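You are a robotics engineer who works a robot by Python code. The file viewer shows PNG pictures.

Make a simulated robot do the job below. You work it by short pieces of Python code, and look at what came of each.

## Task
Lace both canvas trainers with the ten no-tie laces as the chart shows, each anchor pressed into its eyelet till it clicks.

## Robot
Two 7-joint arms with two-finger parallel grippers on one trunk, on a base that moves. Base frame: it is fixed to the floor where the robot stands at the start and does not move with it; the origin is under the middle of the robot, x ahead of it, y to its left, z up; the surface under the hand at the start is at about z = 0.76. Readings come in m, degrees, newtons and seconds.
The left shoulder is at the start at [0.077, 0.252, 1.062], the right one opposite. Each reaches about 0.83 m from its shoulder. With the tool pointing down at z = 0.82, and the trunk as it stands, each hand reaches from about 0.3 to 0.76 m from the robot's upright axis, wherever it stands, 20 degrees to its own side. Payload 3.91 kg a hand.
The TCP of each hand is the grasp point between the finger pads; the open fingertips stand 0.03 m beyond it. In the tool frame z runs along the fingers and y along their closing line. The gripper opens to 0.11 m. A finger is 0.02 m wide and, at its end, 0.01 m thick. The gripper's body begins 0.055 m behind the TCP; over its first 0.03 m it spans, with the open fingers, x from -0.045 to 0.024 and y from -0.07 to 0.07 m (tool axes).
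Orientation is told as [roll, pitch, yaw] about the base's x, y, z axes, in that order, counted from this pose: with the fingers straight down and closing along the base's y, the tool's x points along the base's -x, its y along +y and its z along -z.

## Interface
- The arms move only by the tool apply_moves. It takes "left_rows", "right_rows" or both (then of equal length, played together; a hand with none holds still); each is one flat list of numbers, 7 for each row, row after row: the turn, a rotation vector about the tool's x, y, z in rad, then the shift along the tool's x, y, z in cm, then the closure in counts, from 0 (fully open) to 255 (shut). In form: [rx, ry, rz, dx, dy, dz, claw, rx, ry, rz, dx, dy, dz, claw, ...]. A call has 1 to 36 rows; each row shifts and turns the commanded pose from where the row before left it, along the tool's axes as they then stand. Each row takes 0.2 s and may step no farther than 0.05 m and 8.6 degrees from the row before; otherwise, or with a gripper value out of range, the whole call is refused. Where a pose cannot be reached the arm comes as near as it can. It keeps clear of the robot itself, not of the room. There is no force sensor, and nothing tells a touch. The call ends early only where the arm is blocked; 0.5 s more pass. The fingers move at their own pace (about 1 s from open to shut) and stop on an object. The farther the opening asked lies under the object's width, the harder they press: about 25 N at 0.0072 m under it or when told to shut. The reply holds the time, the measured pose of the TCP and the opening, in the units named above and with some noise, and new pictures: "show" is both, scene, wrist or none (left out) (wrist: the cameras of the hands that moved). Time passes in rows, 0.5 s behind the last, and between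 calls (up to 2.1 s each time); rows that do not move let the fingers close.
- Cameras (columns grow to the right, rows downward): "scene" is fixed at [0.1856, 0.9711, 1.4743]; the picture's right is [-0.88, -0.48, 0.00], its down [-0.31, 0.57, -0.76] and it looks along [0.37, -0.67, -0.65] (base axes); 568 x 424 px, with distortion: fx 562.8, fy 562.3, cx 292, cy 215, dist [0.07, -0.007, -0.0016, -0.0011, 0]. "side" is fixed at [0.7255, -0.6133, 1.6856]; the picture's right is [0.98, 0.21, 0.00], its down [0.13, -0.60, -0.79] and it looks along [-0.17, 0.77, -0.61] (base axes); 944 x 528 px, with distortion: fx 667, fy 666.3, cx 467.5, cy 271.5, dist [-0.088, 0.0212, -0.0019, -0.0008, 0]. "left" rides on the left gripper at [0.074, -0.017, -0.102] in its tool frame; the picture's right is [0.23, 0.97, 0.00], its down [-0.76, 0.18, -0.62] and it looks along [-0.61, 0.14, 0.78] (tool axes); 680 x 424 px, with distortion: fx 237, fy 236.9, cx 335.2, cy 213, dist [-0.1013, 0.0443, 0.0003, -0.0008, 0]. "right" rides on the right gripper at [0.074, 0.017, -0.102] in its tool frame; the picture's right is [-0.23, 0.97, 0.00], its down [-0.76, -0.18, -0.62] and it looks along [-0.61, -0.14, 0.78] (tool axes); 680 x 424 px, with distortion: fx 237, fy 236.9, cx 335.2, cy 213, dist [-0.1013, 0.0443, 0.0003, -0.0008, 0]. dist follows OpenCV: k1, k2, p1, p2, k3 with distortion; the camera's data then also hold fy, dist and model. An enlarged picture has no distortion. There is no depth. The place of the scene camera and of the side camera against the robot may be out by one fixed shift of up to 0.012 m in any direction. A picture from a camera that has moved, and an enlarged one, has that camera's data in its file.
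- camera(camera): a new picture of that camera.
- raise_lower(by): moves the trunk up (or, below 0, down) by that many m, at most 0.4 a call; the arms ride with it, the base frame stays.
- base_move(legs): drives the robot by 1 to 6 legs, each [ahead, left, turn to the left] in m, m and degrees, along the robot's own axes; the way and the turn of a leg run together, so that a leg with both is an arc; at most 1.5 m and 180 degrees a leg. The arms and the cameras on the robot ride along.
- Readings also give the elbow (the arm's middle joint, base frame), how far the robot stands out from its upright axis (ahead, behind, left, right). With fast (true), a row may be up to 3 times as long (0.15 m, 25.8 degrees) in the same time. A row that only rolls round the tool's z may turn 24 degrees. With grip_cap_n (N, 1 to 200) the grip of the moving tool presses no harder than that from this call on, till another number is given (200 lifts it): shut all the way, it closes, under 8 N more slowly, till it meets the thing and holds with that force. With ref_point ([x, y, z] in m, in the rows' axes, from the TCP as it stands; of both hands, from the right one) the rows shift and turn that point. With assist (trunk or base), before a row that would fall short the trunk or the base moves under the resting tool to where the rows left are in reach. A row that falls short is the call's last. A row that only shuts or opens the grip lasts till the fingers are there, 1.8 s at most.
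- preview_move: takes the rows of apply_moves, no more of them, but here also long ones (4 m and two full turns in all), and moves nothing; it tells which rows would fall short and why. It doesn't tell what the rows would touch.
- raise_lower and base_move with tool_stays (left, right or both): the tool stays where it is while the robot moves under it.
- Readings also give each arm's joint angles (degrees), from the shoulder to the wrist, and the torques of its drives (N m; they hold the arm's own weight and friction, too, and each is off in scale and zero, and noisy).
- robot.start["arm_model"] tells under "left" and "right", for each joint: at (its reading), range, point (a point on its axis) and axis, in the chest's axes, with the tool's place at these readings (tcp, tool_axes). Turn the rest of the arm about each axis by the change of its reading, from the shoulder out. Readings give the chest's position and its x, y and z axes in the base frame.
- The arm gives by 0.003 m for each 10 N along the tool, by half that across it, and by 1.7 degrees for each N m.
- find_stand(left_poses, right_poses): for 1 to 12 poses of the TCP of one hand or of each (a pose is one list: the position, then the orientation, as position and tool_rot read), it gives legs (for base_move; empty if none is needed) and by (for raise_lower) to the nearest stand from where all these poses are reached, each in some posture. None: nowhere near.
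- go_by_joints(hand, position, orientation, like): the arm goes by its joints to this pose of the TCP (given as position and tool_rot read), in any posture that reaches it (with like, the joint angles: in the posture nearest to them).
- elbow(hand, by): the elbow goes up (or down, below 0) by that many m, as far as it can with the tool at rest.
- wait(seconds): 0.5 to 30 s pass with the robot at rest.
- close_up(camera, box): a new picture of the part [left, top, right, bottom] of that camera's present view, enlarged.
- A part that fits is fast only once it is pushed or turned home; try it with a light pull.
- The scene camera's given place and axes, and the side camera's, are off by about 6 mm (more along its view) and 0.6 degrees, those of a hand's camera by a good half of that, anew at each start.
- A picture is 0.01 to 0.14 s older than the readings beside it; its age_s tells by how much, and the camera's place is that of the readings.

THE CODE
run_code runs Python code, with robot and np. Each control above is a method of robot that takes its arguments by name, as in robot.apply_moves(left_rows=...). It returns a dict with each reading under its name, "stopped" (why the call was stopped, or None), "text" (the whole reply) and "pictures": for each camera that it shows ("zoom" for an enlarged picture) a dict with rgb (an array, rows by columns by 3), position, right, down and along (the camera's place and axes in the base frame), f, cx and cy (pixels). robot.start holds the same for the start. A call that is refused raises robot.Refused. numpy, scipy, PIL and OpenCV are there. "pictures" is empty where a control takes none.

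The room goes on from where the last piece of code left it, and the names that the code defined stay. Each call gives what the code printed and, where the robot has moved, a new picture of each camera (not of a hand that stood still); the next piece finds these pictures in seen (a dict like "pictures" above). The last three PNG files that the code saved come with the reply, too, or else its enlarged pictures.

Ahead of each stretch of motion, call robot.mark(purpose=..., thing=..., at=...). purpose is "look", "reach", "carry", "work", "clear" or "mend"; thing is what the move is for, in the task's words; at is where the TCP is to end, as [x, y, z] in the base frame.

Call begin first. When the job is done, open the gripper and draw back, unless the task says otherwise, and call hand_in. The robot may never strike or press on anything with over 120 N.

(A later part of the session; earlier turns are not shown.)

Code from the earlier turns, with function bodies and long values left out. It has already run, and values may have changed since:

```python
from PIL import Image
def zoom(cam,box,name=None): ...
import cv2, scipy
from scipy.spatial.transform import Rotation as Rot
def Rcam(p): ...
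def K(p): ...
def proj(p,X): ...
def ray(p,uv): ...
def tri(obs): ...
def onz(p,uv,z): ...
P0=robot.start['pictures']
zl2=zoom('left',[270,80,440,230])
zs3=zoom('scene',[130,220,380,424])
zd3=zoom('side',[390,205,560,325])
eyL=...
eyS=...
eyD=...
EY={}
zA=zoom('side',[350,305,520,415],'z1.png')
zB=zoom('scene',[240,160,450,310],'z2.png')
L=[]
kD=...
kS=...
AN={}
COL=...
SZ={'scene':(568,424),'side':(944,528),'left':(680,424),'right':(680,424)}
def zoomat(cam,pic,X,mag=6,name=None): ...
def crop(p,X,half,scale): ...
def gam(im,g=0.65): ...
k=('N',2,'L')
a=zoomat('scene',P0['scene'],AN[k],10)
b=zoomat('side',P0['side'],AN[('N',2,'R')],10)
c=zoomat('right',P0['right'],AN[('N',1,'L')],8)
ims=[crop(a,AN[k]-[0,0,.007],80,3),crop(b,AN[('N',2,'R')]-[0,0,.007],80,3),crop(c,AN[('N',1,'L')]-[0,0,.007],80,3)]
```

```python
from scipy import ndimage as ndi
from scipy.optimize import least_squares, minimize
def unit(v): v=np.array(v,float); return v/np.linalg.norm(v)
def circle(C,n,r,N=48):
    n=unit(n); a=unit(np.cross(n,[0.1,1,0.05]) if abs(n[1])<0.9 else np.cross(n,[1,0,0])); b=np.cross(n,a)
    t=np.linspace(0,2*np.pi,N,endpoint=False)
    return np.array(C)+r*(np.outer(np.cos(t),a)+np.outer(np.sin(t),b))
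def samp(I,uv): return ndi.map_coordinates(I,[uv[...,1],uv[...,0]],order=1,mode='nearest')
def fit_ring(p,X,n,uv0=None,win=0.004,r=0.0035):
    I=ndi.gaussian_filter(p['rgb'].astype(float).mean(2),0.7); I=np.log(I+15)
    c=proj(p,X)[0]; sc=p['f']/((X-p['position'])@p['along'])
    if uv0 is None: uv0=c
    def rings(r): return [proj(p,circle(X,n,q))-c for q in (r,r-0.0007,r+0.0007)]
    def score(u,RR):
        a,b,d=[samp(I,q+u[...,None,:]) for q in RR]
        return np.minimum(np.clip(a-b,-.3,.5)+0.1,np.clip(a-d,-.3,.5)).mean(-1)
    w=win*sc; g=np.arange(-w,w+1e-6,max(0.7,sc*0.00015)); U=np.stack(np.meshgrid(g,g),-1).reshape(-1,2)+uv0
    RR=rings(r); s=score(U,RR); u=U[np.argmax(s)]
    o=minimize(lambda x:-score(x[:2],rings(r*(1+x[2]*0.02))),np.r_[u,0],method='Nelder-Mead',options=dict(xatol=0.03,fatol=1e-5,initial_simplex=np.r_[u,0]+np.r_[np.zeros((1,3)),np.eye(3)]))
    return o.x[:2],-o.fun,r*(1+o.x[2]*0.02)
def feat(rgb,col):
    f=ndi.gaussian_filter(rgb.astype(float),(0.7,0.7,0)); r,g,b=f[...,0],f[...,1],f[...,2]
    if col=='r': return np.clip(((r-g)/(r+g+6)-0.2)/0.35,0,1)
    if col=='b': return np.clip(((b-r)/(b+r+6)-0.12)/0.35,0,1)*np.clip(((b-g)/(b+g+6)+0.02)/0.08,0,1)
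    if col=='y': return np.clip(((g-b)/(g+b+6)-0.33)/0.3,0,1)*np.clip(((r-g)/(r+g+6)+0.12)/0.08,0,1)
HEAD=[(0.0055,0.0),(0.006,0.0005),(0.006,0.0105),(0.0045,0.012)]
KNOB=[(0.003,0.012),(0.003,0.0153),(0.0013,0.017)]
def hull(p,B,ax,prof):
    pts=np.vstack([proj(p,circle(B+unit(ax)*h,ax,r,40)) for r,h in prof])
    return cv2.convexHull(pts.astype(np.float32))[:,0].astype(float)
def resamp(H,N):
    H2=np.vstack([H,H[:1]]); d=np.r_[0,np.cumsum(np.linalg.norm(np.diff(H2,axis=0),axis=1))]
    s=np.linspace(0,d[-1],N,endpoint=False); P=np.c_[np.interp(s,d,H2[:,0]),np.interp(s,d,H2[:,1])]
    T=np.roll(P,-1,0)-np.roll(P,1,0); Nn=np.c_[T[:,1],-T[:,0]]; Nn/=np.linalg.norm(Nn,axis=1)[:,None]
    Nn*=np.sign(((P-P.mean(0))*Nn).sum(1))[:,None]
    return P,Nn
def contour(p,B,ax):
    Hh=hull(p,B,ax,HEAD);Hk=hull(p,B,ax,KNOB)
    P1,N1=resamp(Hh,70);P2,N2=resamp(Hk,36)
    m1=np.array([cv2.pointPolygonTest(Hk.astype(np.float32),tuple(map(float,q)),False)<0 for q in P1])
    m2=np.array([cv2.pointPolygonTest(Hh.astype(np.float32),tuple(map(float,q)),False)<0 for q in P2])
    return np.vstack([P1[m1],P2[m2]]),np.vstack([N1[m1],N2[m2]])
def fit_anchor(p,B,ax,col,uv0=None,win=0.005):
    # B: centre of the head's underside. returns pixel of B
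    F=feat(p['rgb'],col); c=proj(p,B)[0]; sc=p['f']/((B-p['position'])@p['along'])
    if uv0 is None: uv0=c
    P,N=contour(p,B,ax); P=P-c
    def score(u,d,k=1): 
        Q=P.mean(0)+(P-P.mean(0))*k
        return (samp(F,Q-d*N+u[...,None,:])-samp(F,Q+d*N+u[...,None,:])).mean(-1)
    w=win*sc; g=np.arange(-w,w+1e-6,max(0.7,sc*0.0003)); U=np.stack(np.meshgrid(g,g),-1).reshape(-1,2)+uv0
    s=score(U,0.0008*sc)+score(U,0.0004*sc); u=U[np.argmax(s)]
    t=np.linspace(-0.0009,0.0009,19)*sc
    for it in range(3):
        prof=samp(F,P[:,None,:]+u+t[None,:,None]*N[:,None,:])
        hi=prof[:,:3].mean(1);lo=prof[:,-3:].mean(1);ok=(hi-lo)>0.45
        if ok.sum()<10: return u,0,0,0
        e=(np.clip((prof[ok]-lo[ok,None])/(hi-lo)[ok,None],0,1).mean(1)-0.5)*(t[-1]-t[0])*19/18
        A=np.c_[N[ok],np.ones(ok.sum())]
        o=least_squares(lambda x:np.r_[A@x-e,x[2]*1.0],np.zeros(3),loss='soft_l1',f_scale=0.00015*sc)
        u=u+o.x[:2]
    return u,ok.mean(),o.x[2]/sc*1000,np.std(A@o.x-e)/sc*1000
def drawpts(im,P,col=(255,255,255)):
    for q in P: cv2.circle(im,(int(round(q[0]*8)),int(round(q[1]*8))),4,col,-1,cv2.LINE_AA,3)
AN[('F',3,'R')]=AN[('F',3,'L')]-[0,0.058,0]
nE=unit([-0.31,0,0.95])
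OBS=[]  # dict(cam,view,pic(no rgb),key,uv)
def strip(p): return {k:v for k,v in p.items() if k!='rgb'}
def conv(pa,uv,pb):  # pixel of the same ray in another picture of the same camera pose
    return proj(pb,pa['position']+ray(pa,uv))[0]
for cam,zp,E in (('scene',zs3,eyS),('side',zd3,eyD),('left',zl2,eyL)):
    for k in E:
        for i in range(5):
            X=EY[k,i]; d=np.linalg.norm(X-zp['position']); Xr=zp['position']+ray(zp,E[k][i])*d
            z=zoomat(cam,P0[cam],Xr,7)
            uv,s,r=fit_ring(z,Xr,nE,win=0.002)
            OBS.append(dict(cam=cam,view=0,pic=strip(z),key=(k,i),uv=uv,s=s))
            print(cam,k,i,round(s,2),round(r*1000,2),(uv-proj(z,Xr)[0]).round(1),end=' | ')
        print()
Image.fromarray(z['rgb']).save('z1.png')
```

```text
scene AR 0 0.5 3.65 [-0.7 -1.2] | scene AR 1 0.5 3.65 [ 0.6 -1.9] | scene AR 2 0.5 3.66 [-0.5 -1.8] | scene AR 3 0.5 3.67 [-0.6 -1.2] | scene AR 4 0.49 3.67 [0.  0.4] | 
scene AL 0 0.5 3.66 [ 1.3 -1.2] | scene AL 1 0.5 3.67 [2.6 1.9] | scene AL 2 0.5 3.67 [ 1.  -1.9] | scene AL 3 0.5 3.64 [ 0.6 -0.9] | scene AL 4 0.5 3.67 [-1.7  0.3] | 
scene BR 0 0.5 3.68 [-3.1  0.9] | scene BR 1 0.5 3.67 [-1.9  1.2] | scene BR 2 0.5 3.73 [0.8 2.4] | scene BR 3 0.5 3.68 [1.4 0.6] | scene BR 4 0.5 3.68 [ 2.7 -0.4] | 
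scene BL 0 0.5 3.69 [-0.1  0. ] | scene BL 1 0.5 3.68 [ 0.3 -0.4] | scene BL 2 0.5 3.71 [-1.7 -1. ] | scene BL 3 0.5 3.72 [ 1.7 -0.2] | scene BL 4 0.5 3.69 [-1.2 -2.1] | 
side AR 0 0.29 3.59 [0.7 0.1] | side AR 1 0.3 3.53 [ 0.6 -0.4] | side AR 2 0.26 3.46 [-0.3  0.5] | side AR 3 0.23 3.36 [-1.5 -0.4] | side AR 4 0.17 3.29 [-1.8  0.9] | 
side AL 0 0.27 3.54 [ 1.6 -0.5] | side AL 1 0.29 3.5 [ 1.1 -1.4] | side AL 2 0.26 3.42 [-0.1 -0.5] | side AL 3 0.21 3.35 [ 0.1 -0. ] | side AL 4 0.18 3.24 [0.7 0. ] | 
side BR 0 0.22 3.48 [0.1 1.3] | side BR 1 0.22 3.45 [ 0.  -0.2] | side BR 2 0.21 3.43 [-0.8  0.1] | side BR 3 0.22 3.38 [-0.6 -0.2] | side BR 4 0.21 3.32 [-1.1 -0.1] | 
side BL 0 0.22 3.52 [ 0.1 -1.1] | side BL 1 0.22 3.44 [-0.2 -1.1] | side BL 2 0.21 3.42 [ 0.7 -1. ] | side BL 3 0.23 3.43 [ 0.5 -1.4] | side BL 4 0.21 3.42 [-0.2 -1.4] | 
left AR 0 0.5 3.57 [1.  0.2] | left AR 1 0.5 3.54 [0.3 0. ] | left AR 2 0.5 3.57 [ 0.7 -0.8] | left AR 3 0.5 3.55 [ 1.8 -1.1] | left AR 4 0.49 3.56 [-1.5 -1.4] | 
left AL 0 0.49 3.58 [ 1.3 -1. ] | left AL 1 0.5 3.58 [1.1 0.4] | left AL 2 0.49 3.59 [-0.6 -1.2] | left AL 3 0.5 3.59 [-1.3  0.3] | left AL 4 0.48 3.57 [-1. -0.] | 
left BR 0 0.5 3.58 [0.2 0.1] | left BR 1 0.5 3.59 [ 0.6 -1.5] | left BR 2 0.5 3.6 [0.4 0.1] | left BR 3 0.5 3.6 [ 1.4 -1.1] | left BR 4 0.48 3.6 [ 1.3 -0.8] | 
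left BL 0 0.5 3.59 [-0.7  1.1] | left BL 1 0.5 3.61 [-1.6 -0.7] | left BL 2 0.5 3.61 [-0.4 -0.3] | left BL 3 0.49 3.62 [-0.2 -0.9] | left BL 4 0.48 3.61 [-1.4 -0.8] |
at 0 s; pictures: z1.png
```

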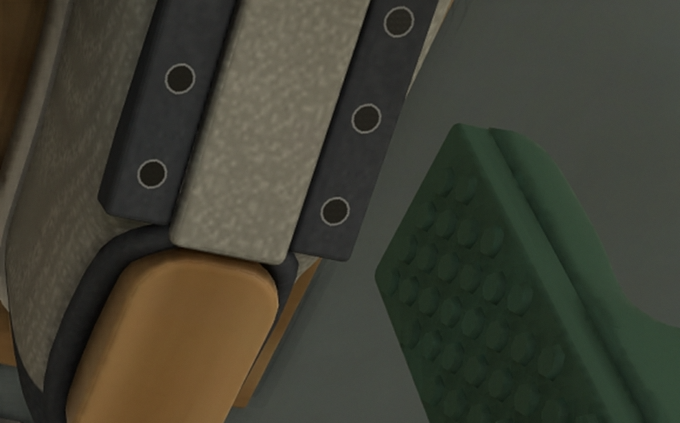

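```python
def fit_ring(p,X,n,uv0=None,win=0.004,r=0.0036):
    I=ndi.gaussian_filter(p['rgb'].astype(float).mean(2),0.7); I=np.log(I+15)
    c=proj(p,X)[0]; sc=p['f']/((X-p['position'])@p['along'])
    if uv0 is None: uv0=c
    def rings(r): return [proj(p,circle(X,n,q))-c for q in (r,r-0.0007,r+0.0007)]
    def score(u,RR):
        a,b,d=[samp(I,q+u[...,None,:]) for q in RR]
        return np.minimum(np.tanh((a-b)*1.2)+0.1,np.tanh((a-d)*1.2)).mean(-1)
    w=win*sc; g=np.arange(-w,w+1e-6,max(0.7,sc*0.00015)); U=np.stack(np.meshgrid(g,g),-1).reshape(-1,2)+uv0
    RR=rings(r); s=score(U,RR); u=U[np.argmax(s)]
    o=minimize(lambda x:-score(x[:2],rings(r*(1+x[2]*0.02))),np.r_[u,0],method='Nelder-Mead',options=dict(xatol=0.03,fatol=1e-5,initial_simplex=np.r_[u,0]+np.r_[np.zeros((1,3)),np.eye(3)]))
    return o.x[:2],-o.fun,r*(1+o.x[2]*0.02)
OBS=[]
for cam,zp,E in (('scene',zs3,eyS),('side',zd3,eyD),('left',zl2,eyL)):
    for k in E:
        for i in range(5):
            X=EY[k,i]; d=np.linalg.norm(X-zp['position']); Xr=zp['position']+ray(zp,E[k][i])*d
            z=zoomat(cam,P0[cam],Xr,7)
            uv,s,r=fit_ring(z,Xr,nE,win=0.002)
            OBS.append(dict(cam=cam,view=0,pic=strip(z),key=(k,i),uv=uv,s=s))
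UP=np.array([0,0,1.])
tiles=[]
for cam in ('scene','side','left','right'):
    row=[]
    for k in AN:
        B=AN[k]-[0,0,0.017]
        if cam in('left','right'): B=B+[0.005,-0.006,0]
        u=proj(P0[cam],B)[0]
        if not(5<u[0]<SZ[cam][0]-5 and 5<u[1]<SZ[cam][1]-5): continue
        z=zoomat(cam,P0[cam],B,7 if cam in('scene','side') else 5)
        uv,ok,dr,sd=fit_anchor(z,B,UP,COL[k[:2]],win=0.006 if cam in('scene','side') else 0.013)
        print(cam,k,round(ok,2),round(dr,2),round(sd,2),(uv-proj(z,B)[0]).round(1))
        if ok>0.5: OBS.append(dict(cam=cam,view=0,pic=strip(z),key=k,uv=uv,s=ok))
        im=z['rgb'].copy(); Pc,_=contour(z,B,UP); drawpts(im,Pc+uv-proj(z,B)[0])
        sc=z['f']/((B-z['position'])@z['along']); h=0.016*sc; c=Pc.mean(0)+uv-proj(z,B)[0]; s_=60/h
        row.append(cv2.warpAffine(im,np.array([[s_,0,-(c[0]-h)*s_],[0,s_,-(c[1]-h)*s_]]),(120,120)))
    while len(row)<20: row.append(np.zeros((120,120,3),np.uint8))
    tiles+= [np.hstack(row[:10]),np.hstack(row[10:])]
Image.fromarray(gam(np.vstack(tiles))).save('z1.png')
```

```text
scene ('N', 0, 'L') 0.92 -0.21 0.13 [12.6 -5.3]
scene ('N', 0, 'R') 0.92 -0.14 0.13 [11.4 -5.9]
scene ('N', 1, 'L') 0.92 -0.31 0.14 [10.4 -6.3]
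scene ('N', 1, 'R') 0.92 -0.22 0.17 [10.7 -3.3]
scene ('N', 2, 'L') 0.91 -0.13 0.13 [10.2 -6. ]
scene ('N', 2, 'R') 0.92 -0.02 0.18 [10.  -1.6]
scene ('N', 3, 'L') 0.81 -0.34 0.13 [ 9. -6.]
scene ('N', 3, 'R') 0.92 -0.22 0.19 [ 7.4 -5.6]
scene ('N', 4, 'L') 0.91 -0.25 0.13 [ 7.5 -6.6]
scene ('N', 4, 'R') 0.91 -0.18 0.16 [ 6.2 -6.2]
scene ('F', 0, 'L') 0.93 -0.23 0.14 [13.8 -8.6]
scene ('F', 0, 'R') 0.92 -0.18 0.12 [12.2 -7. ]
scene ('F', 1, 'L') 0.92 -0.32 0.15 [11.2 -8.5]
scene ('F', 1, 'R') 0.92 -0.25 0.13 [10.6 -6.9]
scene ('F', 2, 'L') 0.91 -0.25 0.11 [10.4 -7.7]
scene ('F', 2, 'R') 0.92 -0.19 0.11 [ 8.9 -6. ]
scene ('F', 3, 'L') 0.93 -0.32 0.18 [ 9.5 -7.1]
scene ('F', 4, 'L') 0.91 -0.16 0.14 [ 9.5 -6.3]
scene ('F', 4, 'R') 0.91 -0.09 0.18 [ 8.2 -3.5]
scene ('F', 3, 'R') 0 0 0 [-12.5  20.9]
side ('N', 0, 'L') 0.84 -0.21 0.17 [ 7.4 -4.4]
side ('N', 0, 'R') 0.87 -0.22 0.13 [ 9.  -6.7]
side ('N', 1, 'L') 0.76 -0.39 0.11 [ 7.9 -7.1]
side ('N', 1, 'R') 0.57 -0.42 0.16 [ 7.6 -7.6]
side ('N', 2, 'L') 0.8 -0.14 0.18 [ 7.2 -5.6]
side ('N', 2, 'R') 0.8 -0.24 0.17 [ 7.1 -7.5]
side ('N', 3, 'L') 0.83 -0.37 0.14 [ 6.4 -8.3]
side ('N', 3, 'R') 0.61 -0.42 0.15 [ 8.  -8.8]
side ('N', 4, 'L') 0.93 -0.18 0.11 [ 6.9 -6.4]
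side ('N', 4, 'R') 0.91 -0.28 0.1 [ 8.8 -8. ]
side ('F', 0, 'L') 0.84 -0.19 0.18 [ 7.5 -5.1]
side ('F', 0, 'R') 0.92 -0.27 0.13 [ 8.5 -5.1]
side ('F', 1, 'L') 0.72 -0.38 0.16 [ 8.3 -7.4]
side ('F', 1, 'R') 0.64 -0.41 0.16 [ 8.4 -7.6]
side ('F', 2, 'L') 0.92 -0.19 0.15 [ 7.9 -5.7]
side ('F', 2, 'R') 0.9 -0.28 0.11 [ 9.4 -7.7]
side ('F', 3, 'L') 0.69 -0.38 0.15 [ 8.1 -5.9]
side ('F', 4, 'L') 0.89 -0.21 0.11 [ 7.2 -4.6]
side ('F', 4, 'R') 0.93 -0.21 0.12 [ 8.2 -7.5]
side ('F', 3, 'R') 0.6 -0.41 0.11 [ 8.3 -7.6]
left ('N', 0, 'L') 0.89 -0.15 0.11 [-6.6 19.7]
left ('N', 0, 'R') 0.9 -0.09 0.09 [-2.1 21.6]
left ('N', 1, 'L') 0.59 -0.43 0.19 [-6.7 15.4]
left ('N', 1, 'R') 0.79 -0.42 0.11 [-1.8 14.5]
left ('N', 2, 'L') 0.84 -0.05 0.22 [-7.1 11.4]
left ('N', 2, 'R') 0.87 -0.05 0.13 [-1.5  9.9]
left ('N', 3, 'L') 0.57 0.07 0.28 [-9.8  9.2]
left ('N', 3, 'R') 0.66 -0.07 0.34 [-3.1 11.5]
left ('N', 4, 'L') 0.92 -0.22 0.16 [-8.   6.9]
left ('N', 4, 'R') 0 0 0 [-29.6 -29.6]
left ('F', 0, 'L') 0.86 -0.25 0.13 [-4.4 20.7]
left ('F', 0, 'R') 0.91 -0.21 0.13 [ 0.9 22.6]
left ('F', 1, 'L') 0.53 -0.44 0.18 [-5.3 15.7]
left ('F', 1, 'R') 0.73 -0.39 0.14 [-0.6 16.6]
left ('F', 2, 'L') 0.91 -0.21 0.15 [-6.2 11.5]
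left ('F', 2, 'R') 0.92 -0.21 0.14 [-1.3 12.8]
left ('F', 3, 'L') 0.58 -0.43 0.25 [-7.   8.8]
left ('F', 4, 'L') 0.39 0.06 0.17 [-27.2  -5.8]
left ('F', 4, 'R') 0.88 -0.07 0.14 [-2.6  5.8]
left ('F', 3, 'R') 0.61 -0.33 0.22 [-3.4  9.8]
right ('N', 1, 'L') 0.71 -0.28 0.15 [31.  -6.3]
right ('N', 1, 'R') 0.53 -0.07 0.14 [41.1 -5.4]
right ('N', 2, 'L') 0.83 -0.12 0.15 [24.5 -2.6]
right ('N', 2, 'R') 0.9 -0.1 0.14 [24.4 -4.6]
right ('N', 3, 'L') 0.81 -0.29 0.2 [25.5 -1. ]
right ('N', 3, 'R') 0.68 -0.38 0.13 [22.3  0.9]
right ('N', 4, 'L') 0.89 -0.07 0.16 [21.4  2.2]
right ('N', 4, 'R') 0.9 -0.2 0.13 [19.8  2.7]
right ('F', 0, 'R') 0.79 -0.1 0.11 [17.6 -4.4]
right ('F', 1, 'L') 0.59 -0.24 0.12 [20.2 -3.3]
right ('F', 1, 'R') 0.57 -0.12 0.13 [23.9  0.4]
right ('F', 2, 'L') 0.9 -0.13 0.15 [17.1 -0.3]
right ('F', 2, 'R') 0.86 -0.15 0.14 [16.8  0.3]
right ('F', 3, 'L') 0.76 -0.4 0.15 [16.6  1.7]
right ('F', 4, 'L') 0.14 0.02 0.12 [ 24.9 -26.5]
right ('F', 4, 'R') 0 0 0 [-32.6 -32.6]
right ('F', 3, 'R') 0.49 -0.11 0.08 [21.2  9.9]
at 0 s; pictures: z1.png
```

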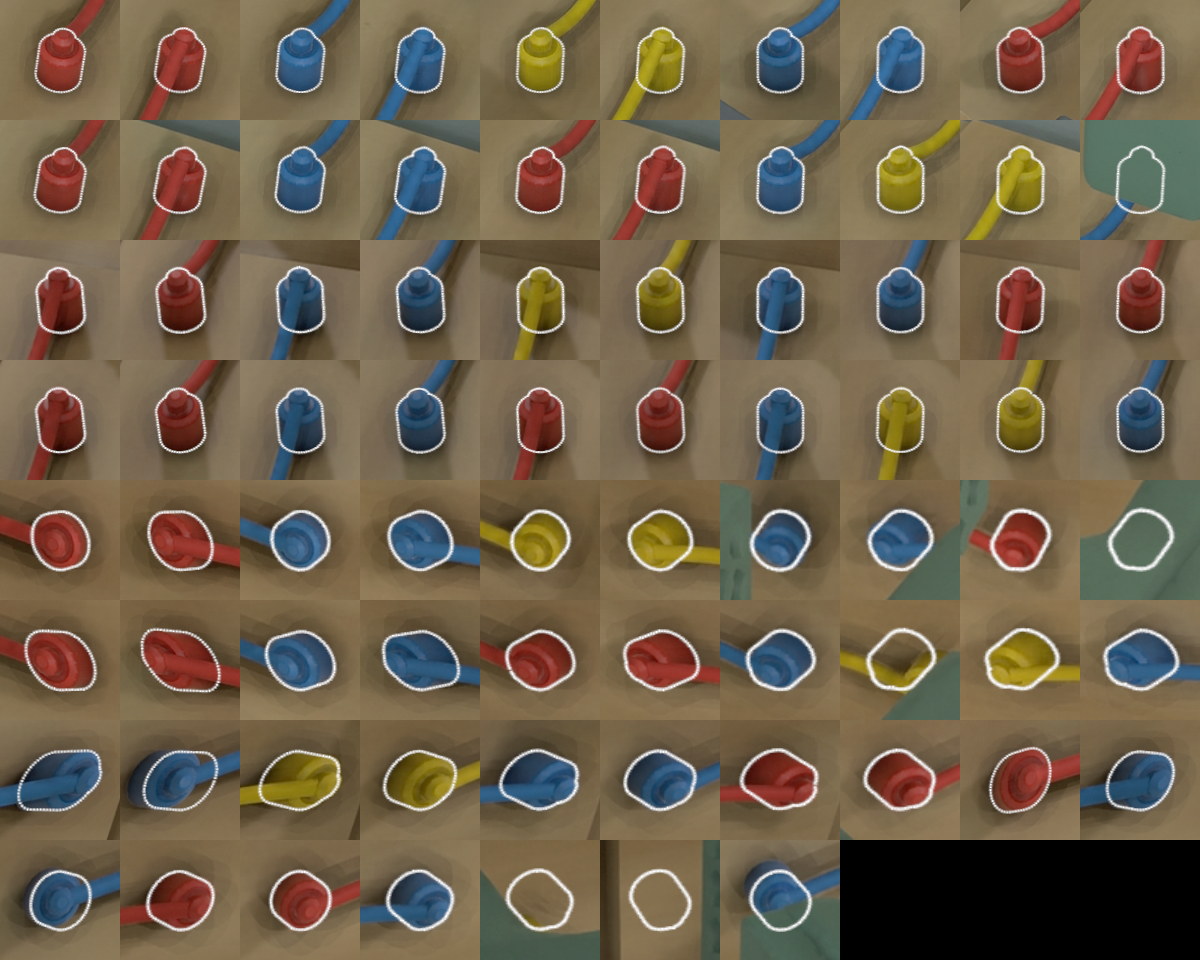

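```python
def feat(rgb,col):
    f=ndi.gaussian_filter(rgb.astype(float),(0.7,0.7,0)); r,g,b=f[...,0],f[...,1],f[...,2]
    if col=='r': return np.clip(((r-g)/(r+g+6)-0.16)/0.3,0,1)
    if col=='b': return np.clip(((b-r)/(b+r+6)+0.2)/0.4,0,1)*np.clip(((b-g)/(b+g+6)+0.12)/0.12,0,1)
    if col=='B': return np.clip(((b-r)/(b+r+6)-0.14)/0.25,0,1)*np.clip(((b-g)/(b+g+6)+0.02)/0.08,0,1)
    if col=='y': return np.clip(((g-b)/(g+b+6)-0.3)/0.3,0,1)*np.clip(((r-g)/(r+g+6)+0.12)/0.08,0,1)
Z=[]
for cam in ('scene','side'):
    for k in [('N',0,'L'),('N',0,'R'),('F',2,'L'),('F',2,'R'),('N',4,'L'),('N',4,'R')]:
        B=AN[k]-[0,0,0.017]; Z.append((zoomat(cam,P0[cam],B,8),B))
for hh in (0.0105,0.0115,0.0125):
  for ht in (0.0155,0.016,0.0165,0.017):
    HEAD=[(0.005,0.0),(0.006,0.001),(0.006,hh-0.0015),(0.0045,hh)];KNOB=[(0.003,hh),(0.003,ht-0.0017),(0.0013,ht)]
    R_=np.array([fit_anchor(z,B,UP,'r',win=0.004)[1:] for z,B in Z]);print(hh,ht,R_.mean(0))
```

```text
0.0105 0.0155 [0.8157 0.0684 0.2158]
0.0105 0.016 [0.8147 0.0507 0.2148]
0.0105 0.0165 [0.8441 0.0899 0.2438]
0.0105 0.017 [0.8236 0.0229 0.2348]
0.0115 0.0155 [0.8459 0.0712 0.2195]
0.0115 0.016 [0.881  0.0775 0.2101]
0.0115 0.0165 [0.8972 0.0619 0.1948]
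0.0115 0.017 [0.8945 0.0268 0.189 ]
0.0125 0.0155 [ 0.8353 -0.0829  0.1498]
0.0125 0.016 [ 0.8438 -0.0726  0.1755]
0.0125 0.0165 [ 0.8858 -0.06    0.1814]
0.0125 0.017 [ 0.9018 -0.0699  0.1582]
at 0 s; pictures: 234_zoom.png, 235_zoom.png, 236_zoom.png
```

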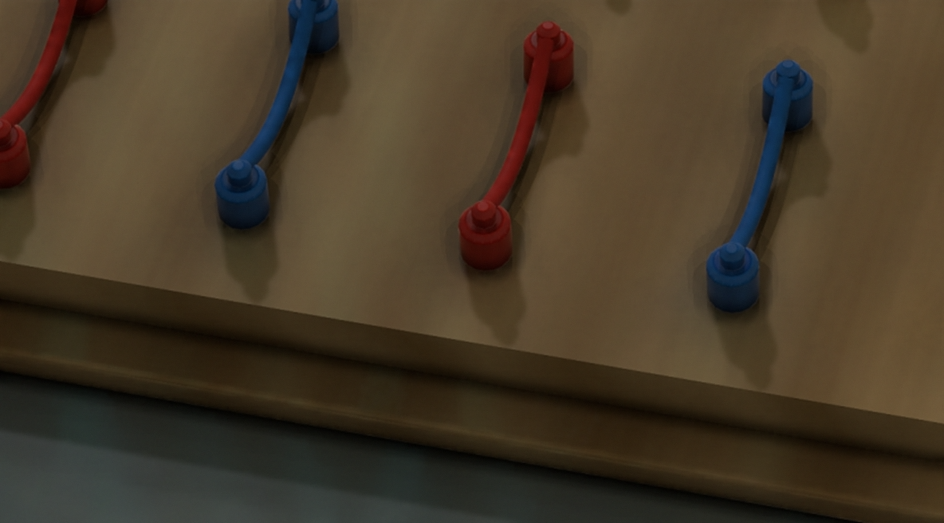

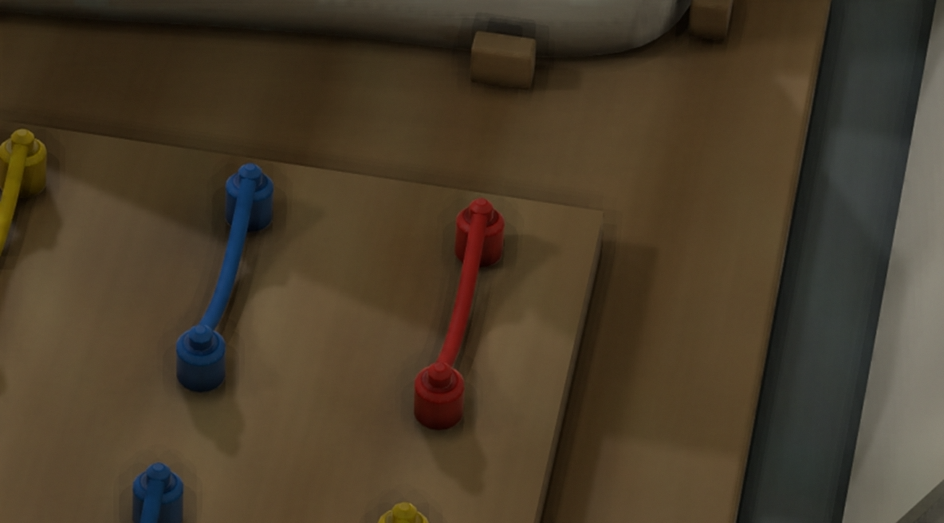

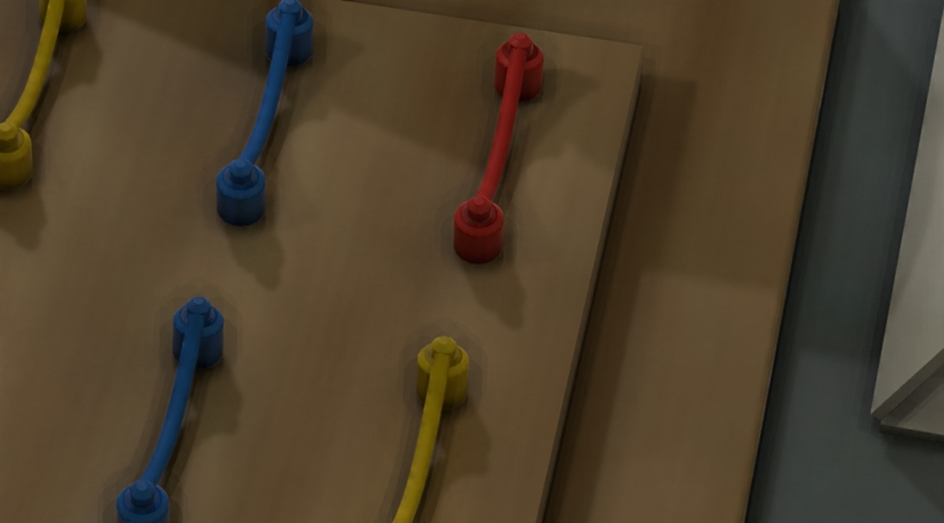

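```python
hh,ht=0.012,0.017
HEAD=[(0.005,0.0),(0.006,0.001),(0.006,hh-0.0015),(0.0045,hh)];KNOB=[(0.003,hh),(0.003,ht-0.0017),(0.0013,ht)]
OBS=[o for o in OBS if len(o['key'])==2]
skip={('left',('N',3,'L')),('left',('N',3,'R')),('left',('F',4,'L')),('right',('F',3,'R')),('right',('F',4,'L')),('right',('F',4,'R'))}
for cam in ('scene','side','left','right'):
    for k in AN:
        if (cam,k) in skip: continue
        B=AN[k]-[0,0,0.017]
        if cam in('left','right'): B=B+[0.005,-0.006,0]
        u=proj(P0[cam],B)[0]
        if not(5<u[0]<SZ[cam][0]-5 and 5<u[1]<SZ[cam][1]-5): continue
        z=zoomat(cam,P0[cam],B,7 if cam in('scene','side') else 5)
        uv,ok,dr,sd=fit_anchor(z,B,UP,COL[k[:2]],win=0.006 if cam in('scene','side') else 0.013)
        if ok>0.65: OBS.append(dict(cam=cam,view=0,pic=strip(z),key=k,uv=uv,s=ok))
        else: print('drop',cam,k,ok)
PT={k:v.copy() for k,v in EY.items()}; PT.update({k:v-[0,0,0.017] for k,v in AN.items()})
CAM={c:np.zeros(6) for c in ('scene','side','left','right')}  # rotvec, shift in camera axes
VN={}
def corr(p,cam,view=None):
    q=dict(p); d=CAM[cam]+(VN.get((cam,view),0) if view is not None else 0)
    R=Rcam(p); R2=Rot.from_rotvec(d[:3]).as_matrix().T@R
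    q['right'],q['down'],q['along']=R2; q['position']=p['position']+R.T@d[3:]; return q
from scipy.sparse import lil_matrix
def BA(verbose=True,sn=(0.0003,0.0006),extra=None):
    keys=sorted({o['key'] for o in OBS},key=str); ki={k:i for i,k in enumerate(keys)}
    cams=list(CAM); views=sorted({(o['cam'],o['view']) for o in OBS if o['cam'] in('left','right')}); vi={v:i for i,v in enumerate(views)}
    n0=3*len(keys); n1=n0+24
    x0=np.r_[np.concatenate([PT[k] for k in keys]),np.concatenate([CAM[c] for c in cams]),np.concatenate([VN.get(v,np.zeros(6)) for v in views])]
    Rs=np.array([Rcam(o['pic']) for o in OBS]); Ps=np.array([o['pic']['position'] for o in OBS])
    nn=np.array([(lambda v:v[:2]/v[2])(Rcam(o['pic'])@ray(o['pic'],o['uv'])) for o in OBS])
    ik=np.array([ki[o['key']] for o in OBS]); ic=np.array([cams.index(o['cam']) for o in OBS]); iv=np.array([vi.get((o['cam'],o['view']),len(views)) for o in OBS])
    sg=np.array([o.get('sg',0.00012 if len(o['key'])==2 else 0.00022) for o in OBS])
    def res0(x):
        X=x[:n0].reshape(-1,3)[ik]; d=x[n0:n1].reshape(4,6)[ic]+np.vstack([x[n1:].reshape(-1,6),np.zeros(6)])[iv]
        c=np.einsum('nij,nj->ni',Rs,X-Ps)-d[:,3:]; c=Rot.from_rotvec(d[:,:3]).inv().apply(c)
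        return (c[:,:2]-nn*c[:,2:])/np.sqrt(1+(nn**2).sum(1))[:,None]**0.5
    pri=np.r_[[0.008]*3,[0.008]*3,[0.008]*3,[0.008]*3,[0.004]*3,[0.0025]*3,[0.004]*3,[0.0025]*3]
    def res(x):
        r=(res0(x)/sg[:,None]).ravel(); r=r/(1+(r/3)**2)**0.25
        e=extra(dict(zip(keys,x[:n0].reshape(-1,3))),dict(zip(cams,x[n0:n1].reshape(4,6)))) if extra else []
        return np.r_[r,x[n0:n1]/pri,(x[n1:].reshape(-1,6)/np.r_[[sn[1]]*3,[sn[0]]*3]).ravel(),e]
    o=least_squares(res,x0,x_scale=0.001,method='lm'); x=o.x
    for k in keys: PT[k]=x[3*ki[k]:3*ki[k]+3].copy()
    for i,c in enumerate(cams): CAM[c]=x[n0+6*i:n0+6*i+6].copy()
    for v in views: VN[v]=x[n1+6*vi[v]:n1+6*vi[v]+6].copy()
    r=res0(x)*1000
    cov=np.linalg.inv(o.jac.T@o.jac); sd=np.sqrt(np.diag(cov))
    if verbose:
        for i,c in enumerate(cams): print(c,'rot',np.degrees(CAM[c][:3]).round(2),'t',(CAM[c][3:]*1000).round(1),'sd',np.degrees(sd[n0+6*i:n0+6*i+3]).round(2),(sd[n0+6*i+3:n0+6*i+6]*1000).round(1),'rms',np.sqrt((r[ic==i]**2).mean()).round(2),(ic==i).sum())
        print('pt sd',(sd[:n0].reshape(-1,3).mean(0)*1000).round(2))
    return r
r=BA()
for k in sorted(PT,key=str): print(k,PT[k])
Image.fromarray(gam(zoom('left',[130,130,290,270])['rgb'])).save('z1.png')
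Image.fromarray(gam(zoom('right',[400,120,560,250])['rgb'])).save('z2.png')
Image.fromarray(gam(zoom('scene',[290,90,420,215])['rgb'])).save('z3.png')
```

```text
drop scene ('F', 3, 'R') 0
drop left ('N', 4, 'R') 0
scene rot [0.41 0.06 0.09] t [-5.9  0.7 16.1] sd [0.15 0.14 0.15] [2.7 2.9 4. ] rms 0.04 39
side rot [0.14 0.14 0.02] t [-0.2  7.   0.4] sd [0.15 0.15 0.15] [3.4 3.6 5.4] rms 0.03 40
left rot [-0.06  0.09 -0.09] t [ 2.7 -0.1 -5.3] sd [0.16 0.14 0.14] [2.  1.8 1.8] rms 0.05 36
right rot [ 0.02 -0.24  0.  ] t [-0.1  0.7  3.7] sd [0.17 0.16 0.15] [2.  1.9 1.8] rms 0.05 14
pt sd [2.18 2.24 2.83]
('AL', 0) [0.4211 0.4781 0.8413]
('AL', 1) [0.4452 0.478  0.849 ]
('AL', 2) [0.4693 0.4779 0.8567]
('AL', 3) [0.4934 0.4779 0.8645]
('AL', 4) [0.5174 0.4778 0.8723]
('AR', 0) [0.421  0.428  0.8414]
('AR', 1) [0.4451 0.4279 0.8491]
('AR', 2) [0.4691 0.4279 0.8568]
('AR', 3) [0.4932 0.4278 0.8646]
('AR', 4) [0.5173 0.4277 0.8722]
('BL', 0) [0.4215 0.6072 0.8412]
('BL', 1) [0.4456 0.6071 0.8489]
('BL', 2) [0.4696 0.6071 0.8566]
('BL', 3) [0.4936 0.6071 0.8644]
('BL', 4) [0.5177 0.607  0.872 ]
('BR', 0) [0.4214 0.5571 0.8412]
('BR', 1) [0.4455 0.557  0.8489]
('BR', 2) [0.4695 0.5571 0.8566]
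('BR', 3) [0.4935 0.557  0.8644]
('BR', 4) [0.5176 0.557  0.8721]
('F', 0, 'L') [0.3674 0.2208 0.7815]
('F', 0, 'R') [0.3672 0.1635 0.7814]
('F', 1, 'L') [0.4254 0.2207 0.7815]
('F', 1, 'R') [0.4252 0.1634 0.7815]
('F', 2, 'L') [0.4835 0.2204 0.781 ]
('F', 2, 'R') [0.4833 0.1631 0.7811]
('F', 3, 'L') [0.5415 0.2203 0.781 ]
('F', 3, 'R') [0.5414 0.163  0.7811]
('F', 4, 'L') [0.5997 0.2201 0.7806]
('F', 4, 'R') [0.5996 0.1628 0.7807]
('N', 0, 'L') [0.3677 0.3259 0.7815]
('N', 0, 'R') [0.3676 0.2686 0.7813]
('N', 1, 'L') [0.4258 0.3258 0.7813]
('N', 1, 'R') [0.4256 0.2685 0.7814]
('N', 2, 'L') [0.4839 0.3256 0.7807]
('N', 2, 'R') [0.4836 0.2683 0.7808]
('N', 3, 'L') [0.5418 0.3254 0.7809]
('N', 3, 'R') [0.5417 0.2682 0.781 ]
('N', 4, 'L') [0.6    0.3251 0.7806]
('N', 4, 'R') [0.5999 0.2679 0.7806]
at 0 s; pictures: z1.png, z2.png, z3.png
```

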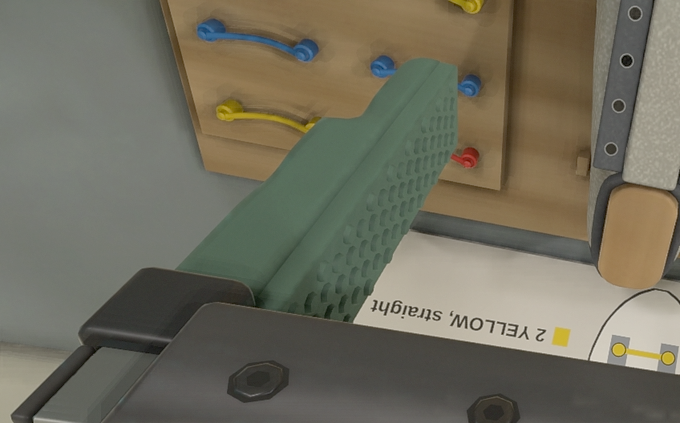

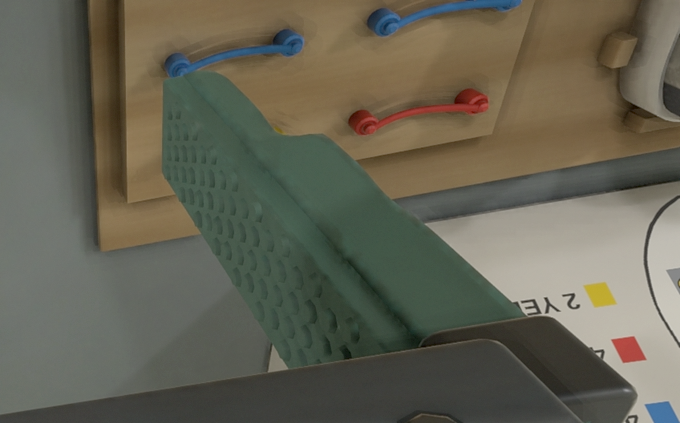

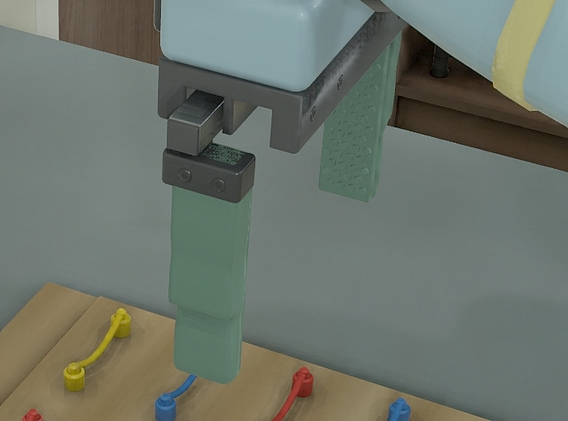

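```python
R0=np.diag([-1.,1,-1])
def rpy2R(rpy): return Rot.from_euler('xyz',rpy,degrees=True).as_matrix()@R0
def R2rpy(R): return Rot.from_matrix(R@R0.T).as_euler('xyz',degrees=True)
S=robot.start
def tool(r,h): return np.array(r[h+'_position']),rpy2R(r[h+'_tool_rot'])
for h in ('left','right'):
    p,R=tool(S,h); q=P0[h]; print(h,R.T@(q['position']-p)); print(Rcam(q)@R)
def fingerlines(p,R,w,th=0.008):
    L=[]
    for s in(-1,1):
        for y in (s*w/2,s*(w/2+th)):
            L.append([(0.01,y,0.012),(0.01,y,0.03),(-0.01,y,0.03),(-0.01,y,0.012)])
        for x in(-.01,.01): L.append([(x,s*w/2,0.03),(x,s*(w/2+th),0.03)])
    return [p+np.array(l)@R.T for l in L]
def drawl(im,pic,L,col=(255,0,255)):
    for l in L:
        uv=proj(pic,l); cv2.polylines(im,[np.round(uv*8).astype(np.int32)],False,col,1,cv2.LINE_AA,3)
FZ={};tiles=[]
for cam,h,s in [('left','left',-1),('left','left',1),('right','right',-1),('right','right',1),('side','left',-1),('side','left',1),('side','right',-1),('side','right',1),('scene','right',-1),('scene','right',1)]:
    p,R=tool(S,h); X=p+R@[0,s*0.058,0.022]
    z=zoomat(cam,P0[cam],X,6); FZ[cam,h,s]=z
    im=gam(z['rgb']).copy(); drawl(im,corr(z,cam),fingerlines(p,R,0.11))
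    sc=z['f']/((X-z['position'])@z['along']); hf=0.022*sc
    tiles.append(crop(dict(corr(z,cam),rgb=im),X,hf,200/hf)[:399,:399])
tiles+= [tiles[0]*0]*2
Image.fromarray(np.vstack([np.hstack(tiles[i:i+4]) for i in(0,4,8)])).save('z1.png')
```

```text
left [ 0.0731 -0.0161 -0.1023]
[[ 0.2256  0.9742  0.0009]
 [-0.7618  0.177  -0.6231]
 [-0.6072  0.1399  0.7821]]
right [ 0.0732  0.0183 -0.1031]
[[-0.2257  0.9742 -0.0021]
 [-0.7603 -0.1775 -0.6248]
 [-0.6091 -0.1394  0.7808]]
at 0 s; pictures: z1.png
```

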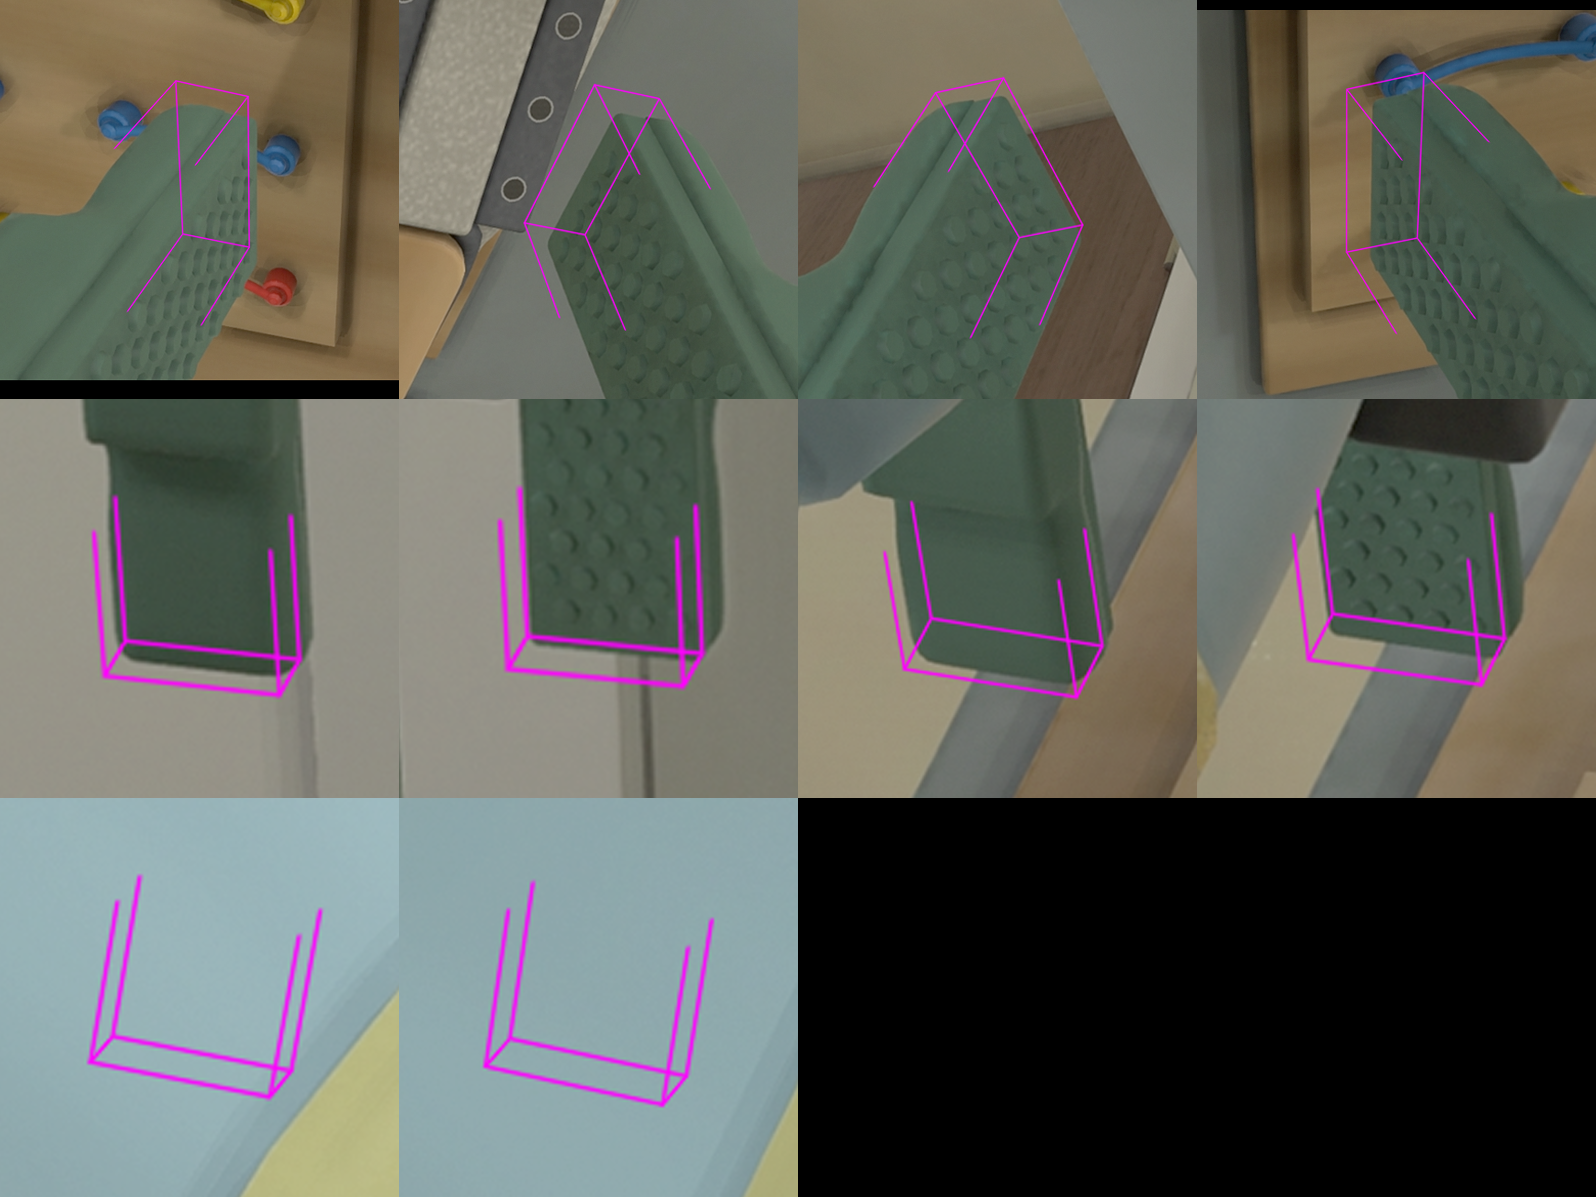

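```python
p,R=tool(S,'left')
def box(lo,hi):
    x0,y0,z0=lo;x1,y1,z1=hi
    return [np.array(l) for l in ([(x0,y0,z0),(x1,y0,z0),(x1,y1,z0),(x0,y1,z0),(x0,y0,z0)],[(x0,y0,z1),(x1,y0,z1),(x1,y1,z1),(x0,y1,z1),(x0,y0,z1)],[(x0,y0,z0),(x0,y0,z1)],[(x1,y0,z0),(x1,y0,z1)],[(x1,y1,z0),(x1,y1,z1)],[(x0,y1,z0),(x0,y1,z1)])]
for cam,bx,nm in (('side',[330,10,480,190],'z1.png'),('scene',[250,0,450,210],'z2.png')):
    z=zoom(cam,bx); im=gam(z['rgb']).copy(); q=corr(z,cam)
    drawl(im,q,[p+l@R.T for l in box((-0.045,-0.07,-0.085),(0.024,0.07,-0.055))])
    drawpts(im,proj(q,[P0['left']['position']]),(255,0,0)); u=proj(q,[P0['left']['position']])[0]; cv2.circle(im,(int(u[0]),int(u[1])),6,(255,0,0),1)
    Image.fromarray(cv2.resize(im,None,fx=1.6,fy=1.6,interpolation=cv2.INTER_CUBIC)).save(nm)
p,R=tool(S,'right')
z=zoom('side',[230,150,420,380]); im=gam(z['rgb']).copy(); q=corr(z,'side')
u=proj(q,[P0['right']['position']])[0]; cv2.circle(im,(int(u[0]),int(u[1])),6,(255,0,0),1)
Image.fromarray(im).save('z3.png')
```

```text
at 0 s; pictures: z1.png, z2.png, z3.png
```

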